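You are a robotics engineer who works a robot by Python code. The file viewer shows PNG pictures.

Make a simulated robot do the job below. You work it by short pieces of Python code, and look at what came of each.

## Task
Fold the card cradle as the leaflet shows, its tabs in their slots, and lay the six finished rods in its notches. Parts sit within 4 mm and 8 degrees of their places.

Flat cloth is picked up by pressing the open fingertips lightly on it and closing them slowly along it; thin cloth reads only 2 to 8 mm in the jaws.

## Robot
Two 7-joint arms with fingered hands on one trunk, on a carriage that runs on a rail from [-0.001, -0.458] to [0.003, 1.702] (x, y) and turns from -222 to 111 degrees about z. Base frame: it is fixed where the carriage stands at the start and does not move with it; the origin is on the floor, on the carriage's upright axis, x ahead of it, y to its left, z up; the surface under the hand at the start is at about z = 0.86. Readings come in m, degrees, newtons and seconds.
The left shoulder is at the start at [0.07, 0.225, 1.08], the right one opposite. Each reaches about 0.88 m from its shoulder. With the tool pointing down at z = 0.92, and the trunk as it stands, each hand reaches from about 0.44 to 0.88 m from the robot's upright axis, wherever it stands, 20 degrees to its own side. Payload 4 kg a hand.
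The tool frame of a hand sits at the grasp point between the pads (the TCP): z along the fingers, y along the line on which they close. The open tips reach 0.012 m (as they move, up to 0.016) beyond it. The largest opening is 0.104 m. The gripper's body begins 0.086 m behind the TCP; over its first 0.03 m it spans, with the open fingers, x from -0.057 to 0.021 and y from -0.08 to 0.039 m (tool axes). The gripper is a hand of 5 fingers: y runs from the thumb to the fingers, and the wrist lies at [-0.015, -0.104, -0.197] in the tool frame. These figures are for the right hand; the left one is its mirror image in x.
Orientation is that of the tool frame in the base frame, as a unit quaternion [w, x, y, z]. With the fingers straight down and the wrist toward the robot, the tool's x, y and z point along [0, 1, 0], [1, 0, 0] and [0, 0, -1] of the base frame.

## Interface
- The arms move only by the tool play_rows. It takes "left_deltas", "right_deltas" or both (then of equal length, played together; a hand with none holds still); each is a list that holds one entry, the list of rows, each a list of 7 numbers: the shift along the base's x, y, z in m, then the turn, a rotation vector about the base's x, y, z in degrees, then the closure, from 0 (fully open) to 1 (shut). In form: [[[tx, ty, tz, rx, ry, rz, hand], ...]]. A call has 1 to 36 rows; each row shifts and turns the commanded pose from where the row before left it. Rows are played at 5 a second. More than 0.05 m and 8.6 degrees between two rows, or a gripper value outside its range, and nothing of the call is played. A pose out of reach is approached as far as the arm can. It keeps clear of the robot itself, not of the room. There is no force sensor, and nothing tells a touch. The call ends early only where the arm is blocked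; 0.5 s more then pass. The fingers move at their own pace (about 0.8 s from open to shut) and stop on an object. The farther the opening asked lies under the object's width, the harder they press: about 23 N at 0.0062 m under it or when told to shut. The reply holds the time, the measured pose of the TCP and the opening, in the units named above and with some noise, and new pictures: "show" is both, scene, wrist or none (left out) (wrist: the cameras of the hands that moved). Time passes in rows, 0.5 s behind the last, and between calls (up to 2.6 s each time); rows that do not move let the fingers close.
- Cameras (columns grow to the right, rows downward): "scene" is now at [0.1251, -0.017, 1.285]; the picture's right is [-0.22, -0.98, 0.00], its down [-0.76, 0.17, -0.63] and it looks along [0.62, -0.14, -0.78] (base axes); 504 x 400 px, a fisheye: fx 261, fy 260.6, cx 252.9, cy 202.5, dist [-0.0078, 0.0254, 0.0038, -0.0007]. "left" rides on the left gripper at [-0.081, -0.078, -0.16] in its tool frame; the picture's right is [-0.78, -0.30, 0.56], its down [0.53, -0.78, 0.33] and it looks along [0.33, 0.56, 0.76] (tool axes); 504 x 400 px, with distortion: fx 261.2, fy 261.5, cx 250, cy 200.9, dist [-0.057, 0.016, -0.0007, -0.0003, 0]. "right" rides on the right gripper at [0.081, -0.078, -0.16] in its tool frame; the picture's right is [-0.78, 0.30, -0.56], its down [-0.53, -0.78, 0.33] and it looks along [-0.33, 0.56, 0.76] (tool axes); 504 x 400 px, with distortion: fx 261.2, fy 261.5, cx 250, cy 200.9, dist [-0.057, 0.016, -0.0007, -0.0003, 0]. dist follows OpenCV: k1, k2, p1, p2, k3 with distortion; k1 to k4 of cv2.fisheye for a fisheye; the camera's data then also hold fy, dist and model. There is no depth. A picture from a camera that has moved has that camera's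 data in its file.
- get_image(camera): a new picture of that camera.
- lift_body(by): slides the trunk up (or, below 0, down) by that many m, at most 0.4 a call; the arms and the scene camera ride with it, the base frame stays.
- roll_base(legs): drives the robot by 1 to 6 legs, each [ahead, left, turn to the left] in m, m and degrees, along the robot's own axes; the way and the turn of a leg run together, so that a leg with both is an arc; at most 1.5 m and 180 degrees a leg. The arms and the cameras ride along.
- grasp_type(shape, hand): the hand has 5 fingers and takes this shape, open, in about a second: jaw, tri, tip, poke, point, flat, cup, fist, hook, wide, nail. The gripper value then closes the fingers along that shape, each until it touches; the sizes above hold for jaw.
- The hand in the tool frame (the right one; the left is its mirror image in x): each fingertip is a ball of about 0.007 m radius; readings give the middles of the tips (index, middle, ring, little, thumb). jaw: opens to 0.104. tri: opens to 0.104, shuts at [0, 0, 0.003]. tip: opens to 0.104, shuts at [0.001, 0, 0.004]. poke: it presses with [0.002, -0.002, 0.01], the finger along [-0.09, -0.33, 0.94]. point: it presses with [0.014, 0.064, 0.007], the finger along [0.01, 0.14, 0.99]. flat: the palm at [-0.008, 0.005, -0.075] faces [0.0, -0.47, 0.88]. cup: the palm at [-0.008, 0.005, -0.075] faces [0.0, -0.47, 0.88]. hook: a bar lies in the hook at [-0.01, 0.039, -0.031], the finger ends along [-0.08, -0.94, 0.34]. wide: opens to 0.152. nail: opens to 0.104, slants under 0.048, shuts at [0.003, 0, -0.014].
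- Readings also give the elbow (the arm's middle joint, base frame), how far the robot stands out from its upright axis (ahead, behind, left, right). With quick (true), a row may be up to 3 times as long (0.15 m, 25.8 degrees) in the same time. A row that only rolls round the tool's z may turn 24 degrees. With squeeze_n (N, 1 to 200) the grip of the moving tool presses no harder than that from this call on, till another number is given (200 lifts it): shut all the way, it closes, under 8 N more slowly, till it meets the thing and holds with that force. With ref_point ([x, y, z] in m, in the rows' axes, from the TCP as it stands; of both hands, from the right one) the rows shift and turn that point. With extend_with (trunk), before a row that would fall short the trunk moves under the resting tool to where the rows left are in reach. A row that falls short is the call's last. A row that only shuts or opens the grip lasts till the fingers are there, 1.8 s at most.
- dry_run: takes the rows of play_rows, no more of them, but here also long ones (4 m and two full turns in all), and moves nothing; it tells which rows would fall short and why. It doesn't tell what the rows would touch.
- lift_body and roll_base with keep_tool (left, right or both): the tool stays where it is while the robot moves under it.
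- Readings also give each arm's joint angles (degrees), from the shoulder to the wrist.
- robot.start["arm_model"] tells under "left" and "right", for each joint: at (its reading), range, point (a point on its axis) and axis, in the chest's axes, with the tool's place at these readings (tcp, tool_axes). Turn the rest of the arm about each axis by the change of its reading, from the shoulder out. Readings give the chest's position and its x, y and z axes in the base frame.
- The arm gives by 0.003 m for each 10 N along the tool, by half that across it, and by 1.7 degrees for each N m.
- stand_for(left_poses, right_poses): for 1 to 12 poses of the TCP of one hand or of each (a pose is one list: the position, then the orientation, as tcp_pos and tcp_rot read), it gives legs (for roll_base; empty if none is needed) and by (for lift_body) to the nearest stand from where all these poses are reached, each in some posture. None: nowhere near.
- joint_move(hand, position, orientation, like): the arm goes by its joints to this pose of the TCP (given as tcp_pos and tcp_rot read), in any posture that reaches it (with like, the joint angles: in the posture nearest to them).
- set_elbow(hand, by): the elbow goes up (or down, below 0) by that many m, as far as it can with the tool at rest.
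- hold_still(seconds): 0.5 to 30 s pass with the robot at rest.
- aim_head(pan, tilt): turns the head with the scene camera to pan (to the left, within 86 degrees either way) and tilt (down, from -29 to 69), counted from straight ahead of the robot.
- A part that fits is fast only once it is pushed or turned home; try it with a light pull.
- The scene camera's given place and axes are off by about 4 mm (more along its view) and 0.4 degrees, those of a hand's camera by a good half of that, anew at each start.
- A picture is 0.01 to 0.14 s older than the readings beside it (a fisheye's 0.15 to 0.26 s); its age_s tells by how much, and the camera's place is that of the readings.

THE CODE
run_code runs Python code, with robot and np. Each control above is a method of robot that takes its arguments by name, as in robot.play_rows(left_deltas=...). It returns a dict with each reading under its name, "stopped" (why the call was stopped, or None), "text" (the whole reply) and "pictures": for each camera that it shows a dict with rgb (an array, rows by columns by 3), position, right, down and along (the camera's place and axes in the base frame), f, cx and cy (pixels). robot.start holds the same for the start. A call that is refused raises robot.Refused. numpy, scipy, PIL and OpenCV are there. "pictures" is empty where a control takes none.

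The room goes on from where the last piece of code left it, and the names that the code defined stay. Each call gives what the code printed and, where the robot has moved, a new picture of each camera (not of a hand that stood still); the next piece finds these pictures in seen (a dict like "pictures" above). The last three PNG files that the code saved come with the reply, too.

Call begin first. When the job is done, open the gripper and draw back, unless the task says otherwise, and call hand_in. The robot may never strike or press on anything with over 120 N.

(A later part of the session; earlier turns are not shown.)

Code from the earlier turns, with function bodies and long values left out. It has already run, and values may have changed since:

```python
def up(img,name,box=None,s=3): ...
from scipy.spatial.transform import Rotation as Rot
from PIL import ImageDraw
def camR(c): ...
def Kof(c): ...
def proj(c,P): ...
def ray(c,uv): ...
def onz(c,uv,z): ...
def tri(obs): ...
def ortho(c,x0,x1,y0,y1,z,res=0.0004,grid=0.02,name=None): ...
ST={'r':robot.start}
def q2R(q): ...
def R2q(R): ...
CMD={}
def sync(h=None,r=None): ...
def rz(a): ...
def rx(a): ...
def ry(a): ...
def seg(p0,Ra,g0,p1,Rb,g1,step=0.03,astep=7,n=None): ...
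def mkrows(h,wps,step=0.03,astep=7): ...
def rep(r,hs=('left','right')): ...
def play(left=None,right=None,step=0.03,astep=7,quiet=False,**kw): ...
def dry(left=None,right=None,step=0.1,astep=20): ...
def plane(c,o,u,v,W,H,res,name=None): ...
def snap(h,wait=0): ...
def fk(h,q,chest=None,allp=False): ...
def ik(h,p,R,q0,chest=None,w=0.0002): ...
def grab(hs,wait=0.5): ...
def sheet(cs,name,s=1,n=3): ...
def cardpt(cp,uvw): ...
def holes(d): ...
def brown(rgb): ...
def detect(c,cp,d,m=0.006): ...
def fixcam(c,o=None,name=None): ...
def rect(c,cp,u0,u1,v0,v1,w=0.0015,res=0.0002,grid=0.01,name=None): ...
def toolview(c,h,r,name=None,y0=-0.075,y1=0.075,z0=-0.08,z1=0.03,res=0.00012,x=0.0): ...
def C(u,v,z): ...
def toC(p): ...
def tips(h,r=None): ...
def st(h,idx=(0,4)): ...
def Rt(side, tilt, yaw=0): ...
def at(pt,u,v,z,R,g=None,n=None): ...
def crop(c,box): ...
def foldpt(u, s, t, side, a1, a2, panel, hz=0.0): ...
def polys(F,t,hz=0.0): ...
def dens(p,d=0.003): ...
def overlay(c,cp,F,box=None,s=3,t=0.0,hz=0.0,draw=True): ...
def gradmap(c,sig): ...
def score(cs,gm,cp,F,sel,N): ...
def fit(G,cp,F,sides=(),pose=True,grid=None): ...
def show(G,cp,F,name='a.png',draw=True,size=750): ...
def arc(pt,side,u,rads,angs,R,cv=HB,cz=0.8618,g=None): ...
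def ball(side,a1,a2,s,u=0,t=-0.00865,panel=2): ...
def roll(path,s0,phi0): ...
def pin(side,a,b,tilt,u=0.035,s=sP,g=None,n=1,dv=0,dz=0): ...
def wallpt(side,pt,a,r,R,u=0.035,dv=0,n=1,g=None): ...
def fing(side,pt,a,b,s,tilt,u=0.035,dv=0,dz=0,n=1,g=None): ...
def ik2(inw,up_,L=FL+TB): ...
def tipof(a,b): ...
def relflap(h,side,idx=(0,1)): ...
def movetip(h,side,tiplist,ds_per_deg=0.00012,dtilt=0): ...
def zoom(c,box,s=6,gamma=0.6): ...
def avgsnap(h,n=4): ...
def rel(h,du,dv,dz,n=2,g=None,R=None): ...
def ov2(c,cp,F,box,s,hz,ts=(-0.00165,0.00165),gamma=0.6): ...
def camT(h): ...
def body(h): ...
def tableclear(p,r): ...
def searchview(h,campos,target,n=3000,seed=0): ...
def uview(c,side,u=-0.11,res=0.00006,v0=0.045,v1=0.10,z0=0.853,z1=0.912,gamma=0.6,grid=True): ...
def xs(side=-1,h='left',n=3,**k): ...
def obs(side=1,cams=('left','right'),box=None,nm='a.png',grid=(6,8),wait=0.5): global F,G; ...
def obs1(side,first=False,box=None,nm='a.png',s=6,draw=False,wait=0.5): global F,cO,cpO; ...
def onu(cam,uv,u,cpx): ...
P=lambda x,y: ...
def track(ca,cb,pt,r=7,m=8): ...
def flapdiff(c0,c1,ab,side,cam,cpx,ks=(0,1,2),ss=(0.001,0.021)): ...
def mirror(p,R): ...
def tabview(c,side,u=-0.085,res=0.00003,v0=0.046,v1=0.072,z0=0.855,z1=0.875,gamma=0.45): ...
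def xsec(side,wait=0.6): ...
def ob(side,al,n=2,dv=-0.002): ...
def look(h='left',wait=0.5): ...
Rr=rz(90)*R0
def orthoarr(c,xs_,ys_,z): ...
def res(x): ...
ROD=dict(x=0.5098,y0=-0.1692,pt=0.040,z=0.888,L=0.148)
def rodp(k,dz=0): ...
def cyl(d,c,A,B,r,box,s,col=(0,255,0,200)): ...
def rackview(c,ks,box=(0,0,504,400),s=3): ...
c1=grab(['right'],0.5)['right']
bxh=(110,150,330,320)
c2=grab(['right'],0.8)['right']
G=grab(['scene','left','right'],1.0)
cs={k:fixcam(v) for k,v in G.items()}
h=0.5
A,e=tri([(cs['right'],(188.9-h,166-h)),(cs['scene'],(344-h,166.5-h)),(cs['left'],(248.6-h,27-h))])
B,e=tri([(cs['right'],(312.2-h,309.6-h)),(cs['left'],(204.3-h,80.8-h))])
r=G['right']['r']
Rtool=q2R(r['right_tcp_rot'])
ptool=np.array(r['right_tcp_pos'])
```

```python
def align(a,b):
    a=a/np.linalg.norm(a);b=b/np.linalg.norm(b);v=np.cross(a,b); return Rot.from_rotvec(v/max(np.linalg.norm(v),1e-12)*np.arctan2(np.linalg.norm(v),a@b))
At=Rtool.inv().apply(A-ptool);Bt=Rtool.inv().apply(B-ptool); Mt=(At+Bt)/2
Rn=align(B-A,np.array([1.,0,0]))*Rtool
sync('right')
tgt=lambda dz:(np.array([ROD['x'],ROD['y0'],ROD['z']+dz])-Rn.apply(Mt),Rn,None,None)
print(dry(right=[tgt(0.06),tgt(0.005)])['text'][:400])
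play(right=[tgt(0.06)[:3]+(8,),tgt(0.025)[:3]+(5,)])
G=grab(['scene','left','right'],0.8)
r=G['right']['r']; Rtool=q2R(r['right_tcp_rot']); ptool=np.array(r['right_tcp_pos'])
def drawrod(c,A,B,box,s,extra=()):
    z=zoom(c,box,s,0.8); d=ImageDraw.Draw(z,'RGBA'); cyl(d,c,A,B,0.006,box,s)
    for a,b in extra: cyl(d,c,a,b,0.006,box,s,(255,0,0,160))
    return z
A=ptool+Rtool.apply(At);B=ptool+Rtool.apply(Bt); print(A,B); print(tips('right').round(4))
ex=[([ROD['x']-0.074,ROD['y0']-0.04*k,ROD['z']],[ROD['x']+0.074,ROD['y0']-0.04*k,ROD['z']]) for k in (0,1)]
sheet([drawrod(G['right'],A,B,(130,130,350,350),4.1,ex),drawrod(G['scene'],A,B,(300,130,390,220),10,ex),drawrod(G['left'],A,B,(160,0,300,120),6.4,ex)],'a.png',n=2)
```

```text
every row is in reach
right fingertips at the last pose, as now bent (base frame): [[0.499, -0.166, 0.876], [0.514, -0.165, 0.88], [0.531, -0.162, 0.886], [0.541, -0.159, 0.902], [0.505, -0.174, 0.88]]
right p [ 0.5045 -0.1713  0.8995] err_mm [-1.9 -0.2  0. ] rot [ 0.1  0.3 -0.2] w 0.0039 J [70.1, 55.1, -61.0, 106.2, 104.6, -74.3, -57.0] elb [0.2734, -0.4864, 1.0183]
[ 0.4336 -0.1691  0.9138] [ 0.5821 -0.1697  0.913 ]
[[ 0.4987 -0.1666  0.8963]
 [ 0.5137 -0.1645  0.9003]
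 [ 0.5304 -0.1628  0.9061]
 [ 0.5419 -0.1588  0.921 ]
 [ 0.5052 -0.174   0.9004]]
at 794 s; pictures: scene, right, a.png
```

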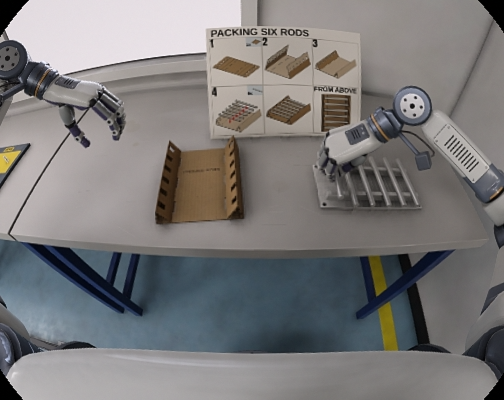

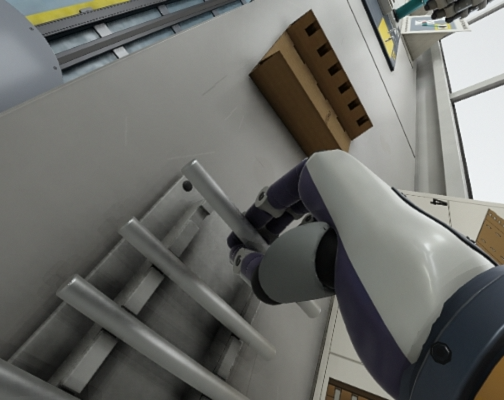

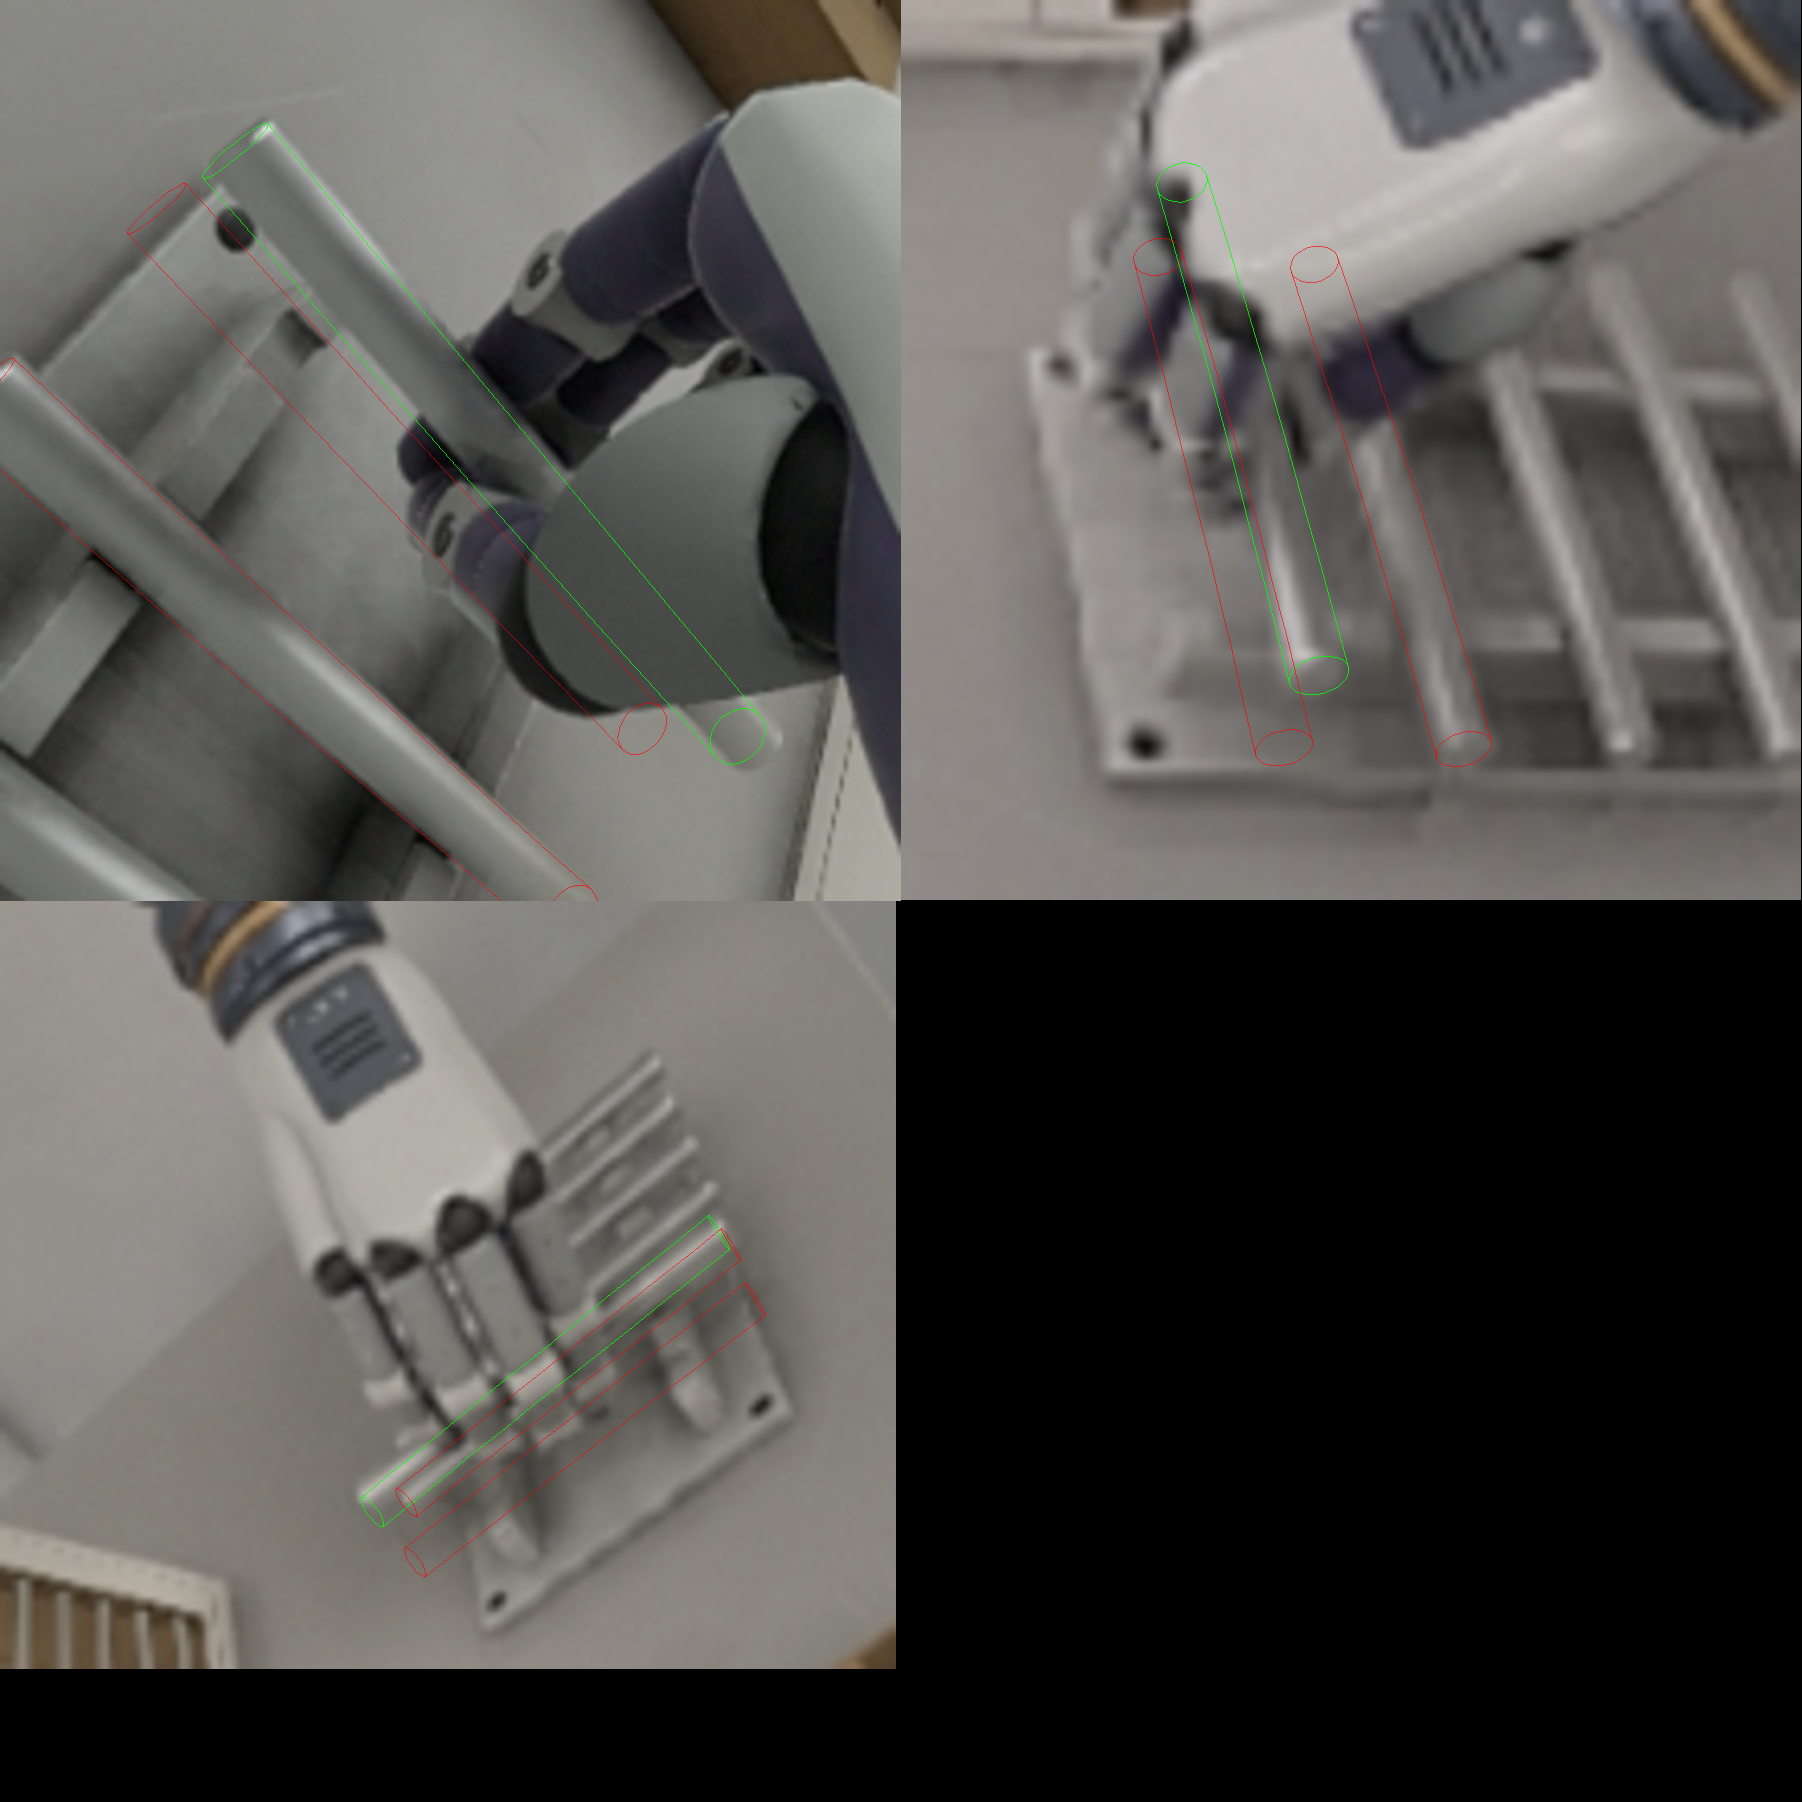

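```python
sync('right')
play(right=[tgt(0.012)[:3]+(3,),tgt(0.004)[:3]+(4,)]); print(tips('right').round(4))
ca=grab(['right'],0.5)['right']
p=CMD['right']['p'].copy()
play(right=[(p,None,0.96,2),(p+[0,0.0005,0],None,0.92,2),(p+[0,0.001,0.001],None,0.88,2),(p+[0,0.002,0.002],None,0.845,2)]); print(tips('right').round(4))
cb=grab(['right'],0.5)['right']
sheet([rackview(ca,(0,1),(110,130,350,350),4),rackview(cb,(0,1),(110,130,350,350),4)],'a.png',n=2)
```

```text
right p [ 0.5072 -0.1715  0.8798] err_mm [ 0.8 -0.4  1.3] rot [ 0.3 -0.2  0.2] w 0.0039 J [67.7, 55.2, -61.5, 106.0, 103.2, -72.3, -59.1] elb [0.2654, -0.491, 1.0101]
[[ 0.5015 -0.1669  0.8761]
 [ 0.5165 -0.1647  0.8803]
 [ 0.5325 -0.1639  0.8853]
 [ 0.5444 -0.1589  0.9013]
 [ 0.508  -0.1743  0.8803]]
right p [ 0.5064 -0.1693  0.8808] err_mm [-0.  -0.2  0.3] rot [ 0.4 -0.2  0.3] w 0.0164 J [67.9, 54.8, -61.5, 106.0, 103.1, -72.4, -58.8] elb [0.2702, -0.4872, 1.0078]
[[ 0.4985 -0.1527  0.8748]
 [ 0.5155 -0.1523  0.8792]
 [ 0.5299 -0.1498  0.8859]
 [ 0.5425 -0.1445  0.9018]
 [ 0.5101 -0.1851  0.8775]]
at 799 s; pictures: scene, right, a.png
```

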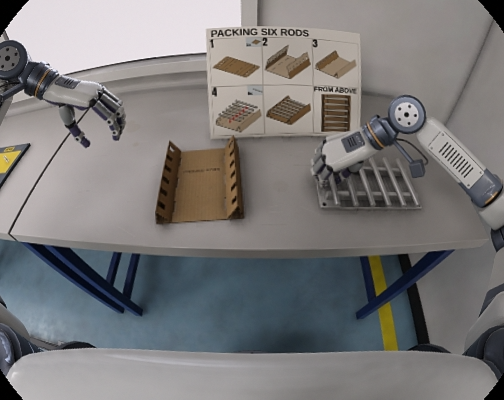

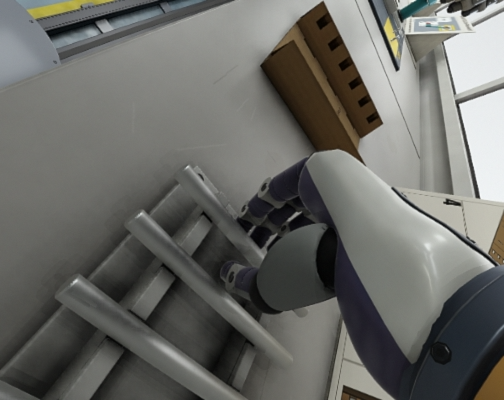

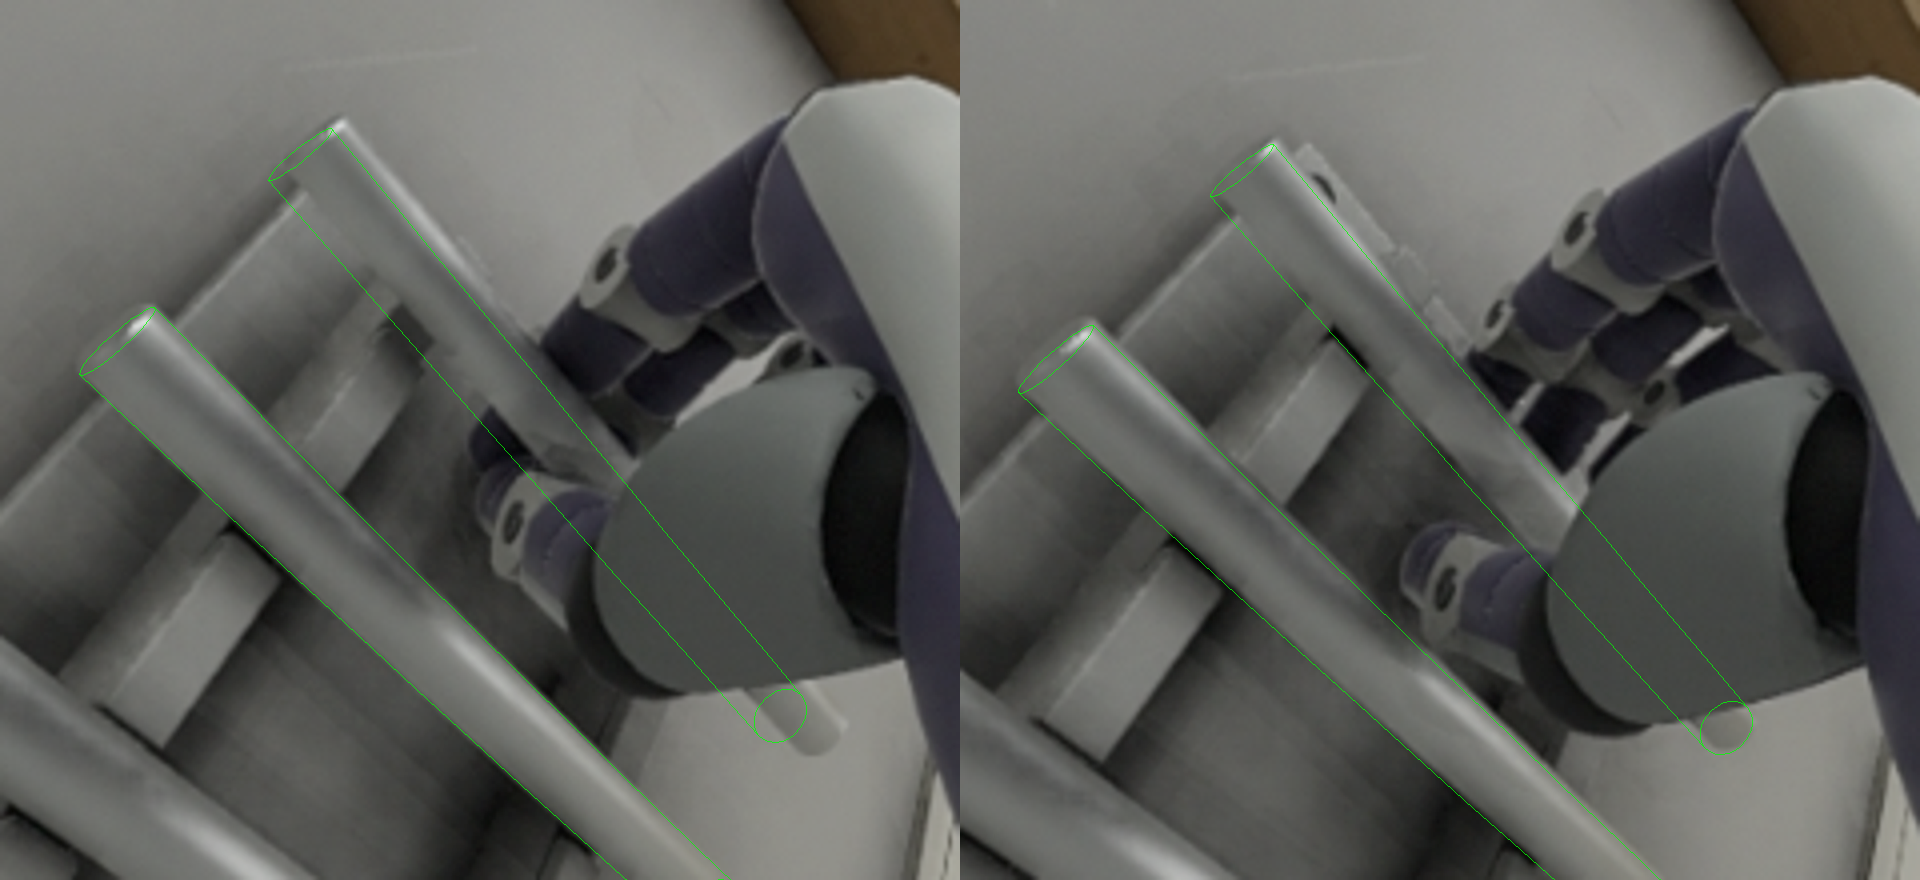

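```python
p=CMD['right']['p'].copy()
play(right=[(p+[0,0,0.005],None,0.815,2),(p+[0,0,0.012],None,0.78,2),(p+[0,0,0.04],None,0.78,3),(rodp(0,0.08),Rr,0.78,5)]); sync('right')
ST['r']=robot.grasp_type(shape='tri',hand='right'); sync('right'); CMD['right']['g']=0
ims=[]
for g in (0.78,0.885,0.92,1.0):
    play(right=[(CMD['right']['p'],None,g,1),(CMD['right']['p'],None,g,3)],quiet=True)
    print(g,ST['r']['right_gripper_width'],np.round(np.array(ST['r']['right_fingertips'])*1000,1).tolist())
    if g==0.885: G=grab(['scene','right','left'])
play(right=[(CMD['right']['p'],None,0.78,2)],quiet=True)
sheet([zoom(G['right'],(150,130,350,330),4.5,0.8),zoom(G['scene'],(300,100,390,190),10,0.8),zoom(G['left'],(160,0,300,120),6.4,0.8)],'a.png',n=2)
```

```text
right p [ 0.5063 -0.1675  0.9691] err_mm [ 1.5  1.7 -1.4] rot [ 0.2 -0.2 -0.1] w 0.0223 J [78.4, 50.4, -59.6, 98.8, 110.5, -84.1, -40.6] elb [0.299, -0.4699, 1.0472]
0.78 0.0207 [[8.7, 18.6, 4.0], [-8.4, 18.6, 3.6], [-24.6, -6.9, -55.1], [-35.8, -8.3, -62.1], [0.5, -19.4, 3.2]]
0.885 0.0105 [[9.1, 12.5, 3.4], [-9.4, 14.0, 4.2], [-24.7, -6.3, -56.0], [-35.8, -8.3, -62.1], [0.0, -12.9, 2.6]]
0.92 0.0088 [[9.1, 11.2, 3.7], [-8.8, 11.0, 4.2], [-24.7, -7.4, -54.6], [-36.9, -8.1, -62.0], [-0.4, -12.0, 2.8]]
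1.0 0.0 [[8.0, 3.8, 4.0], [-8.7, 1.9, 3.1], [-24.3, -8.1, -62.4], [-36.4, -7.1, -68.3], [-0.1, -2.4, 1.8]]
at 811 s; pictures: scene, right, a.png
```

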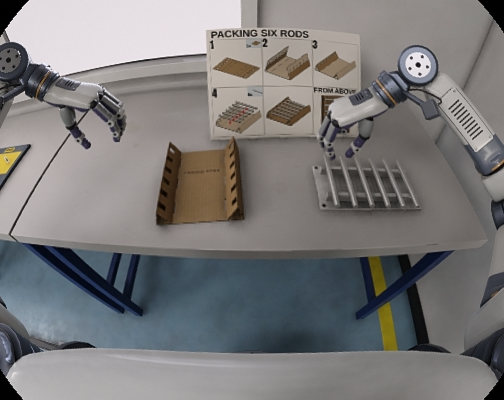

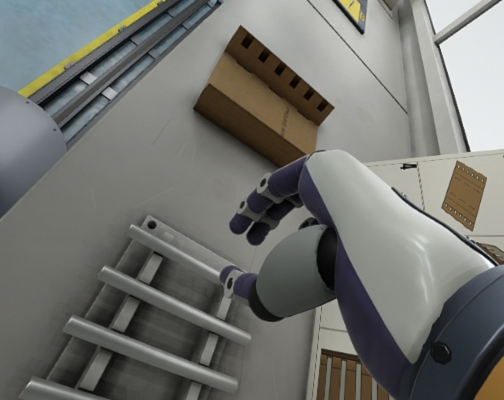

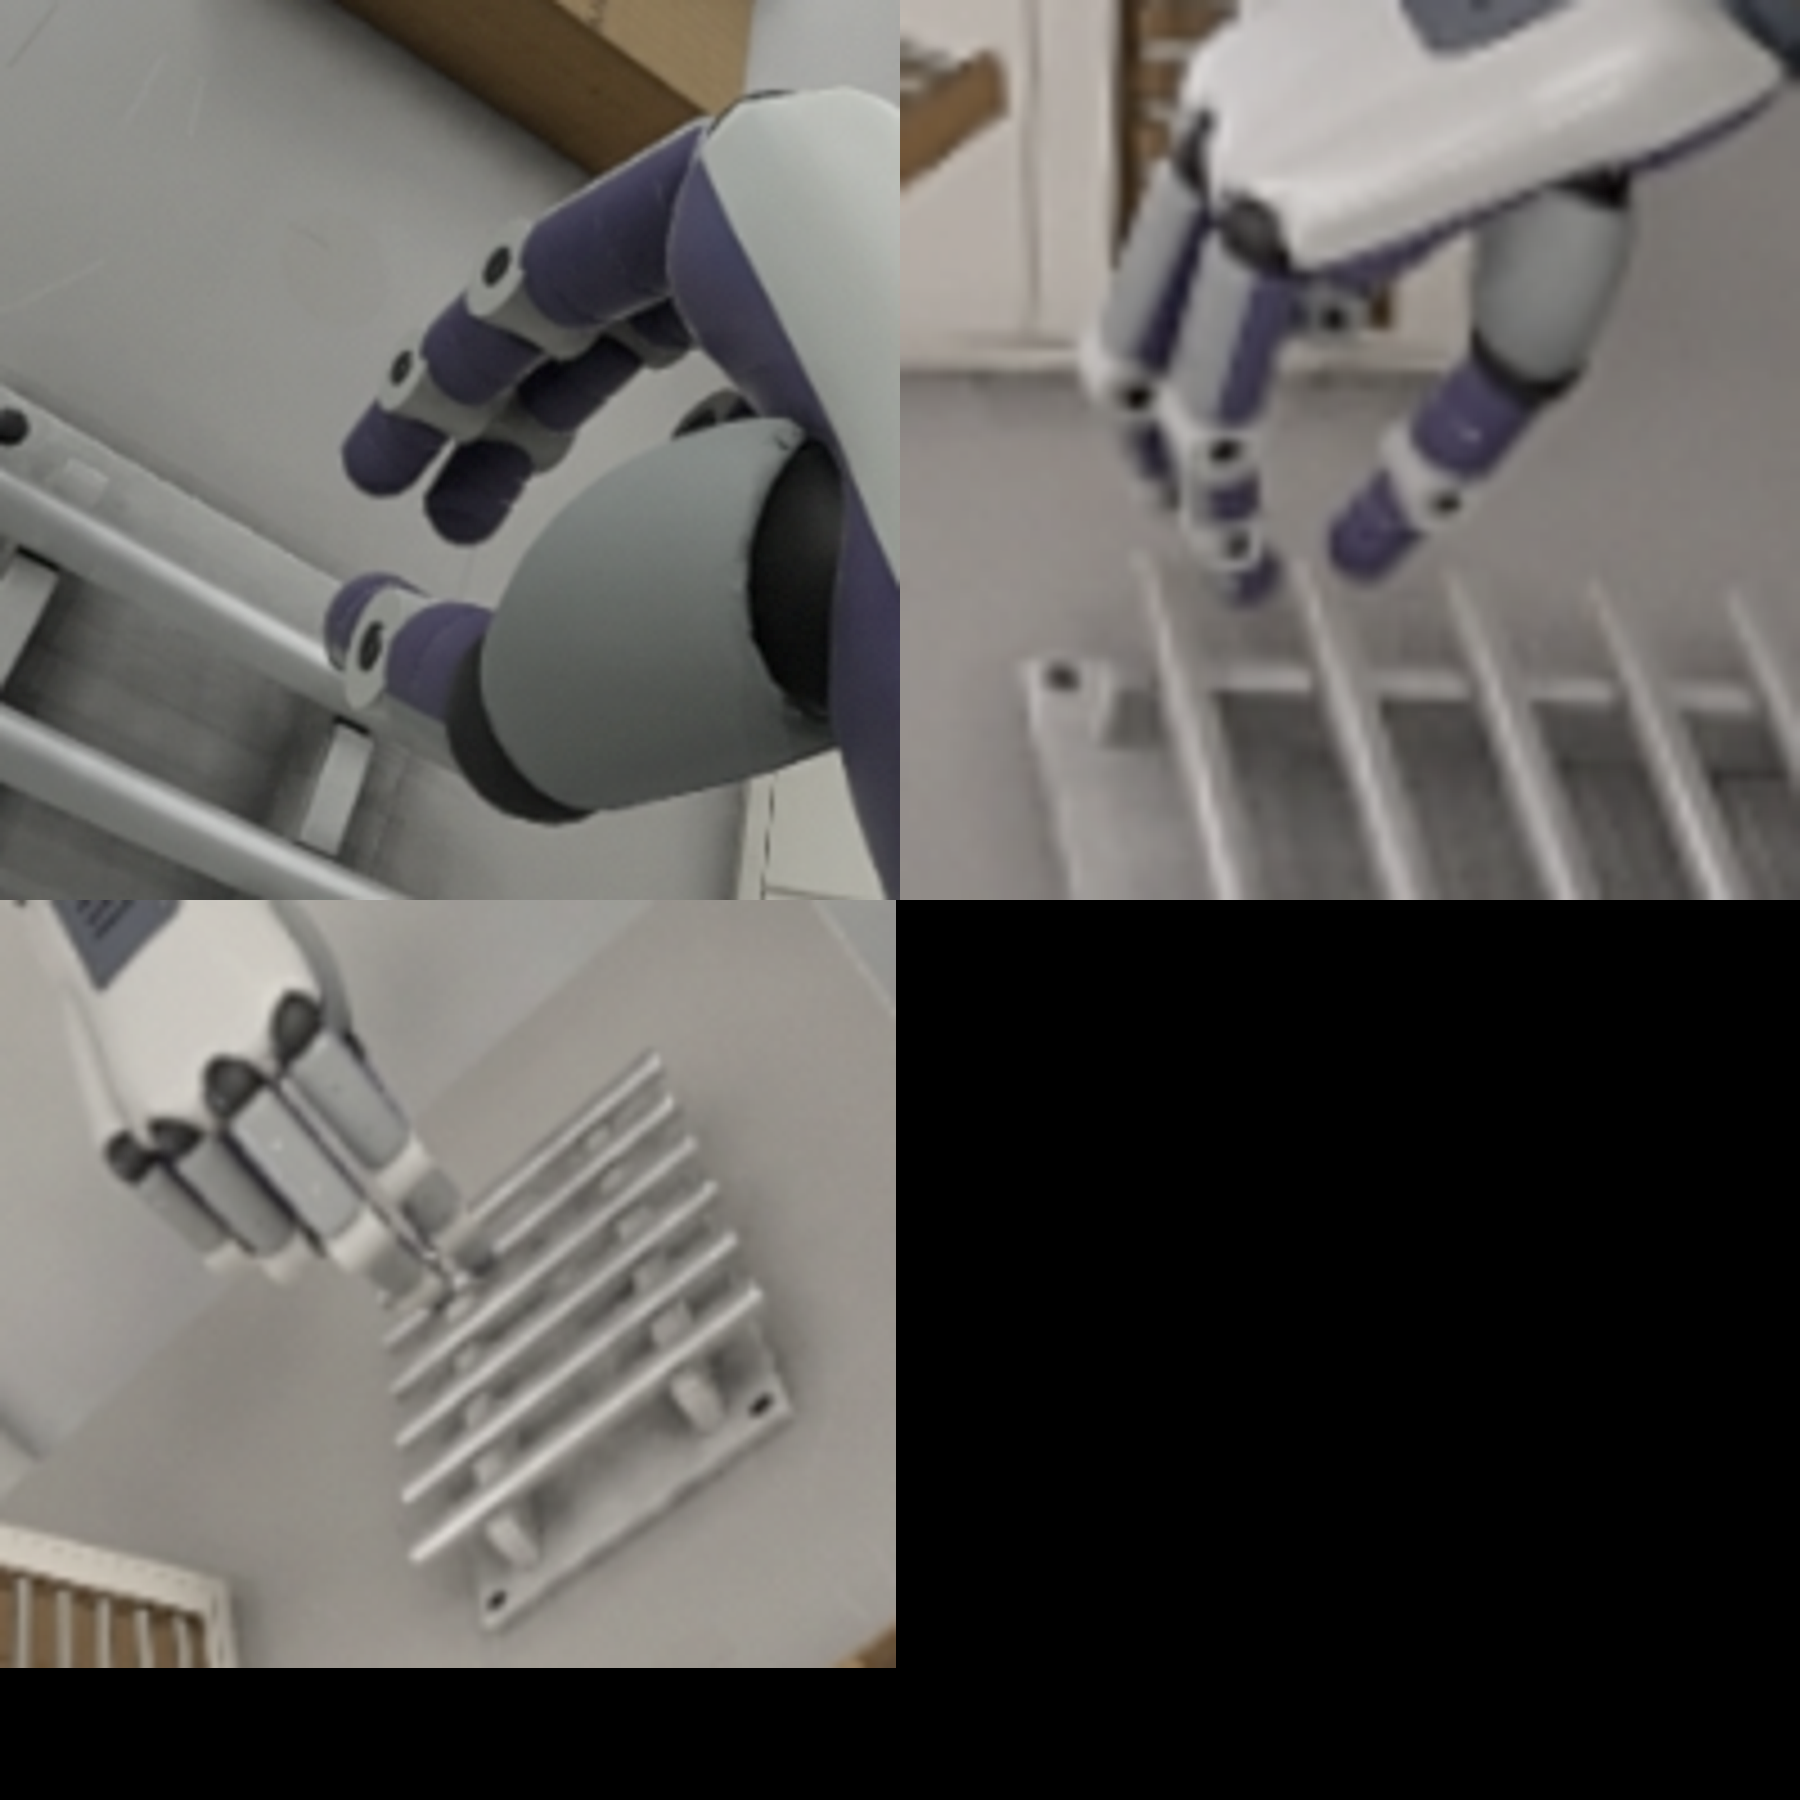

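```python
def rodp(k,dz=0): return np.array([ROD['x'],ROD['y0']-ROD['pt']*k,ROD['z']+0.0032+dz])
def ftips(h='right'): return np.round(np.array(ST['r'][h+'_fingertips'])[[0,1,4]]*1000,1).tolist()
sync('right'); CMD['right']['g']=0.78
play(right=[(rodp(0,0.025),Rr,0.78,4),(rodp(0,0.008),Rr,0.78,3),(rodp(0,0),Rr,0.78,3)])
c0=grab(['right'],0.5)['right']
p=CMD['right']['p'].copy()
play(right=[(p,None,0.85,2),(p,None,0.915,3),(p,None,0.915,2)],squeeze_n=12); print(ftips())
c1=grab(['right'],1.5)['right']; print(ftips(),ST['r']['right_gripper_width'])
sheet([rackview(c0,range(2),bxh,4.4),rackview(c1,range(2),bxh,4.4)],'a.png',n=2)
```

```text
right p [ 0.5093 -0.1721  0.8929] err_mm [-0.5 -2.9  1.7] rot [ 0.1  0.2 -0.1] w 0.024 J [70.9, 52.0, -62.9, 99.5, 106.8, -77.3, -46.0] elb [0.2849, -0.4768, 1.0182]
right p [ 0.5085 -0.1708  0.8927] err_mm [-1.3 -1.6  1.5] rot [0.1 0.1 0. ] w 0.0144 J [70.9, 51.9, -62.8, 99.5, 106.8, -77.3, -46.0] elb [0.2849, -0.4768, 1.0182]
[[8.6, 11.3, 2.6], [-7.7, 11.8, 3.1], [1.3, -9.7, 1.0]]
[[8.6, 11.3, 2.6], [-7.7, 11.8, 3.1], [1.3, -9.7, 1.0]] 0.0144
at 818 s; pictures: scene, right, a.png
```

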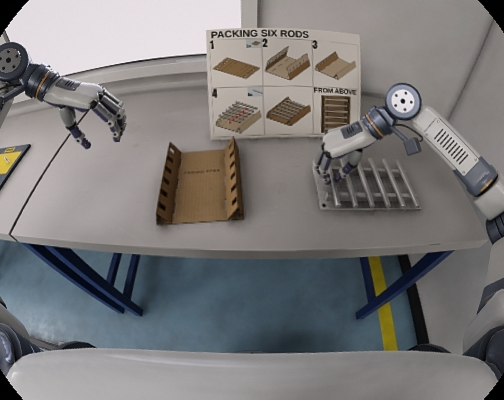

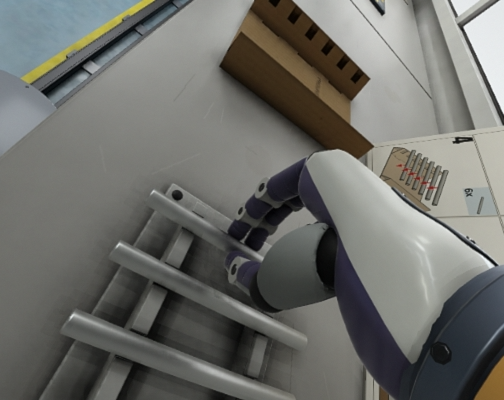

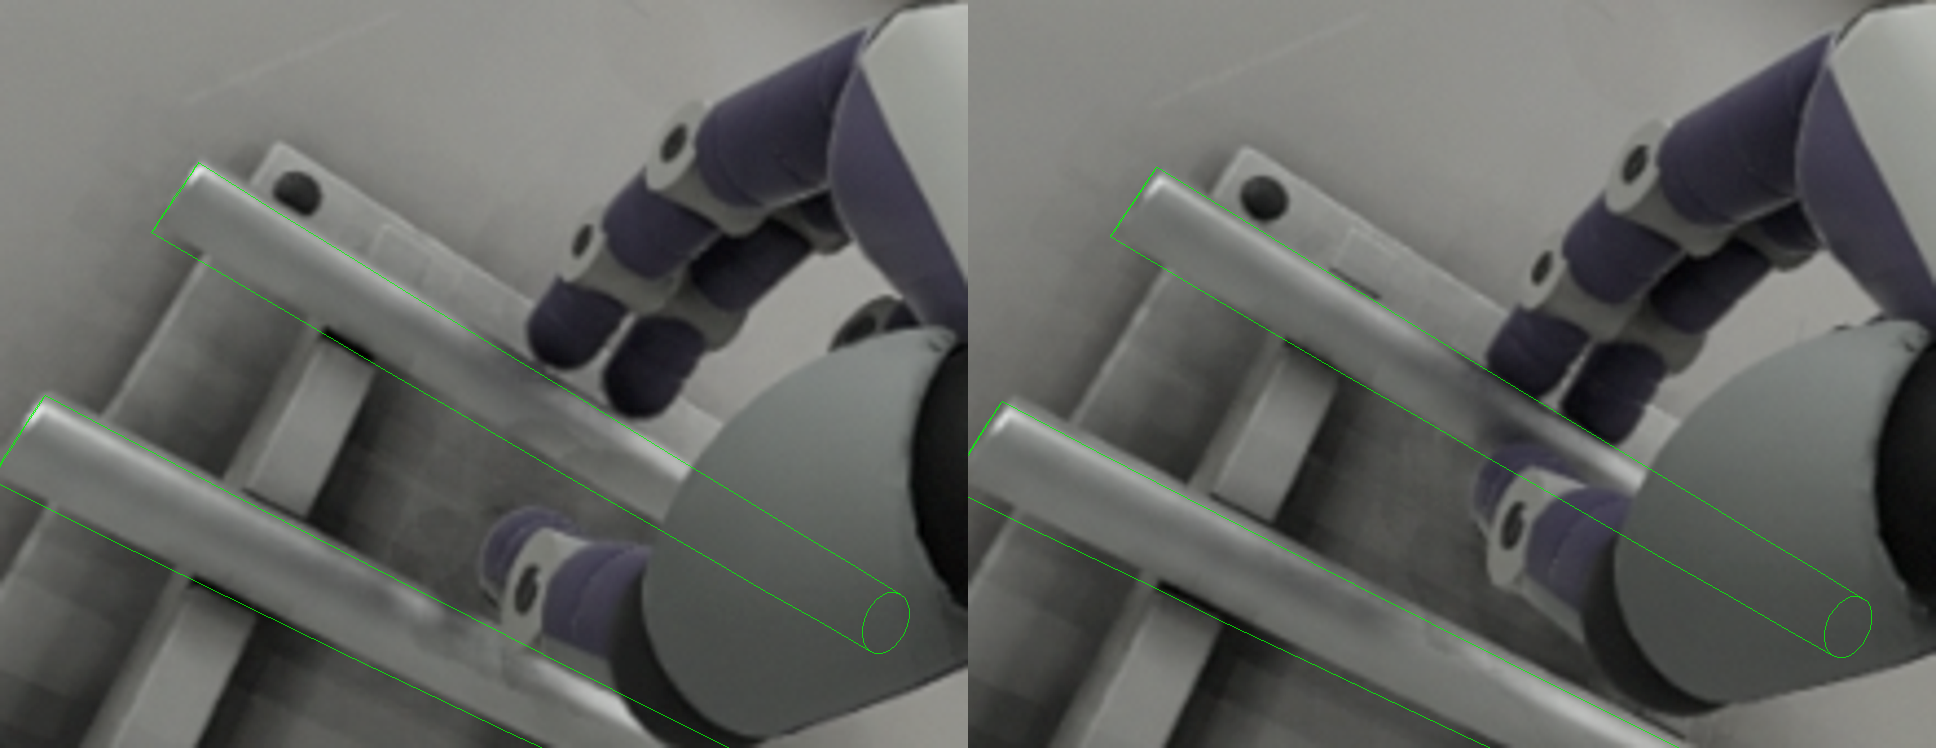

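```python
def err(h,target): return np.array(ST['r'][h+'_tcp_pos'])-target
play(right=[(CMD['right']['p'],None,0.80,3)],quiet=True); print(err('right',rodp(0))*1000)
play(right=[(CMD['right']['p']+[0,0.002,-0.0022],None,0.80,2)],quiet=True); print(err('right',rodp(0))*1000)
p=CMD['right']['p'].copy()
play(right=[(p,None,0.85,2),(p,None,0.915,3),(p,None,0.915,2)],squeeze_n=12,quiet=True); print(err('right',rodp(0))*1000,ftips(),ST['r']['right_gripper_width'])
c0=grab(['right'],0.5)['right']
play(right=[(p+[0,0,0.008],None,None,3)],quiet=True)
c1=grab(['right'],0.5)['right']; print(err('right',rodp(0))*1000,ftips(),ST['r']['right_gripper_width'])
c2=grab(['right'],6)['right']; print(ftips(),ST['r']['right_gripper_width'])
def toolrod(c,At,Bt,box=bxh,s=4.4):
    r=c['r']; R=q2R(r['right_tcp_rot']); p=np.array(r['right_tcp_pos']); return drawrod(c,p+R.apply(At),p+R.apply(Bt),box,s)
At=np.array([0.074,0,0.003]);Bt=np.array([-0.074,0,0.003])
sheet([toolrod(x,At,Bt) for x in (c0,c1,c2)],'a.png',n=2)
```

```text
[-1.1 -1.9  1. ]
[-0.2 -0.5 -0.1]
[-0.5 -0.2  0.2] [[8.3, 12.8, 2.2], [-7.4, 12.7, 2.5], [-0.5, -9.3, 2.0]] 0.0144
[ 0.6 -0.5  7.8] [[8.3, 12.8, 2.2], [-8.3, 12.8, 3.1], [1.6, -8.5, 2.2]] 0.0143
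[[9.4, 12.3, 3.0], [-8.6, 12.6, 3.4], [1.6, -8.5, 2.2]] 0.0133
at 829 s; pictures: scene, right, a.png
```

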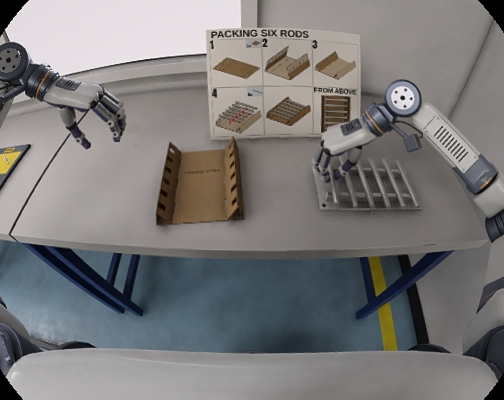

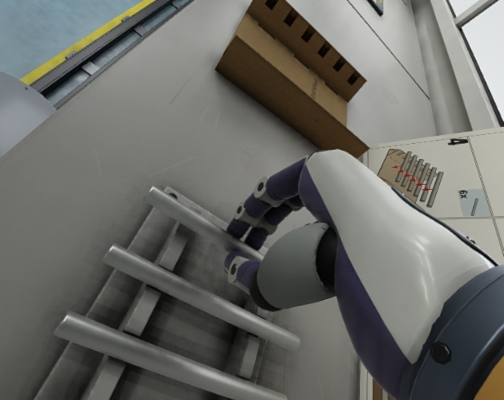

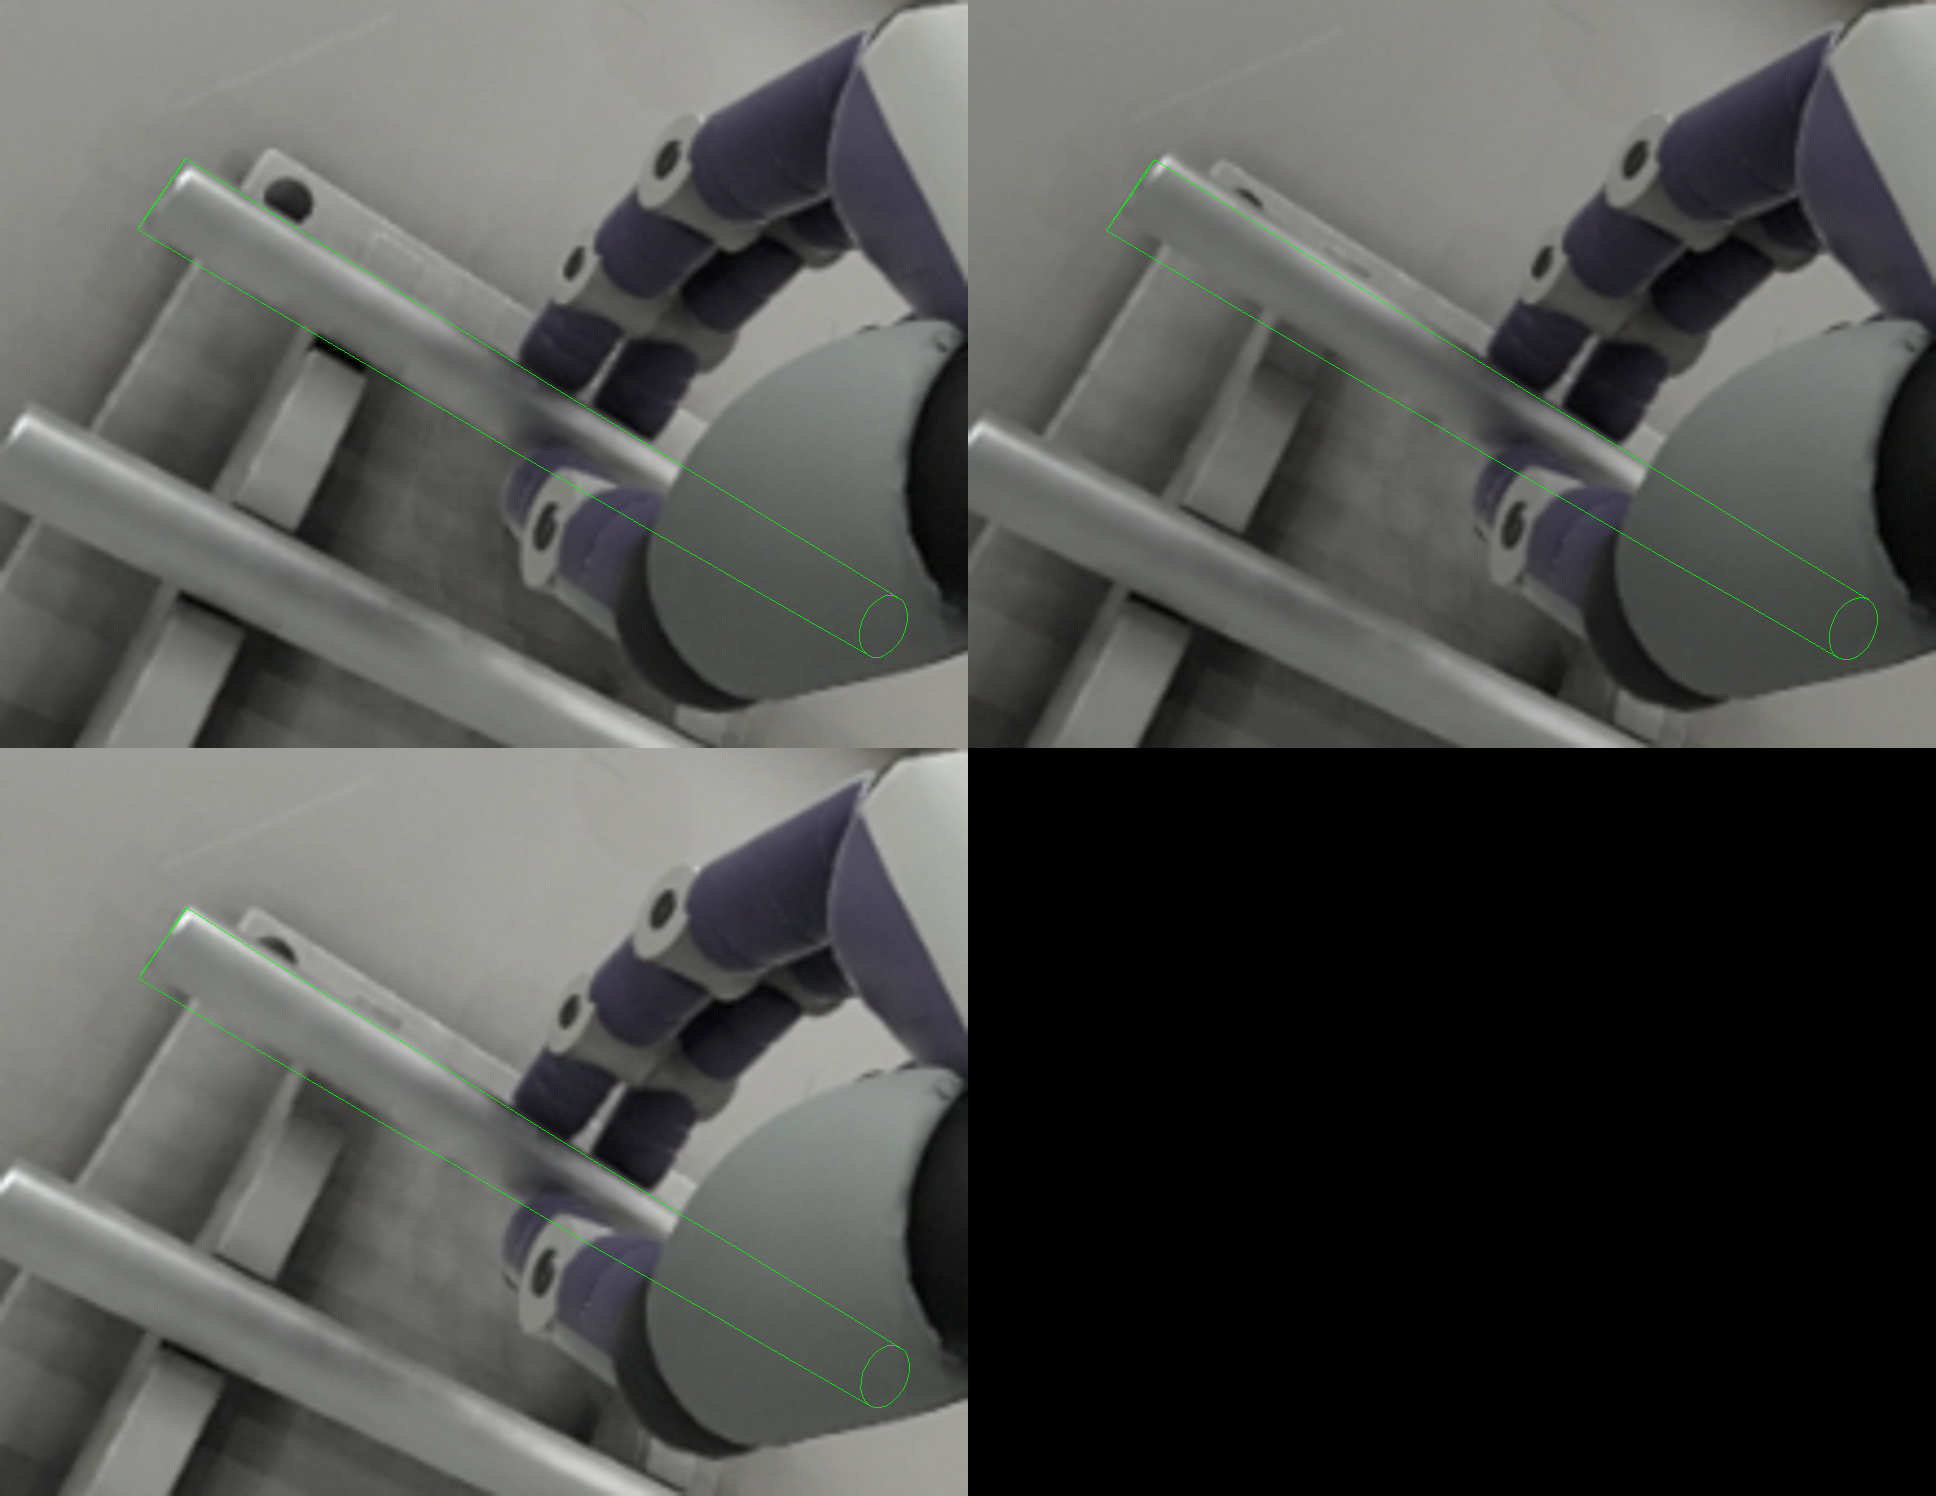

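```python
seq=[c1,c2]
for wt in (6,10):
    seq.append(grab(['right'],wt)['right']); print(ftips(),ST['r']['right_gripper_width'])
for nm,pt in (('end',(153,189)),('mid',(255,250)),('index',(236,228)),('thumb',(232,262))):
    print(nm,[track(seq[0],x,pt,r=7,m=5).tolist() for x in seq[1:]])
sheet([toolrod(x,At,Bt) for x in seq[2:]],'a.png',n=2)
```

```text
[[8.3, 13.3, 2.9], [-9.5, 12.1, 3.3], [0.9, -10.3, 1.8]] 0.0131
[[9.9, 11.1, 3.6], [-9.2, 10.7, 2.5], [0.3, -11.1, 3.0]] 0.0103
end [[-2.0, 1.125], [-1.125, 1.25], [-4.0, 5.0]]
mid [[-0.625, -0.25], [-0.125, 0.375], [-2.75, 3.25]]
index [[-1.25, -0.25], [-0.25, 0.875], [-2.75, 3.0]]
thumb [[-0.5, -0.125], [-0.5, 0.125], [-1.0, 2.375]]
at 845 s; pictures: scene, right, a.png
```

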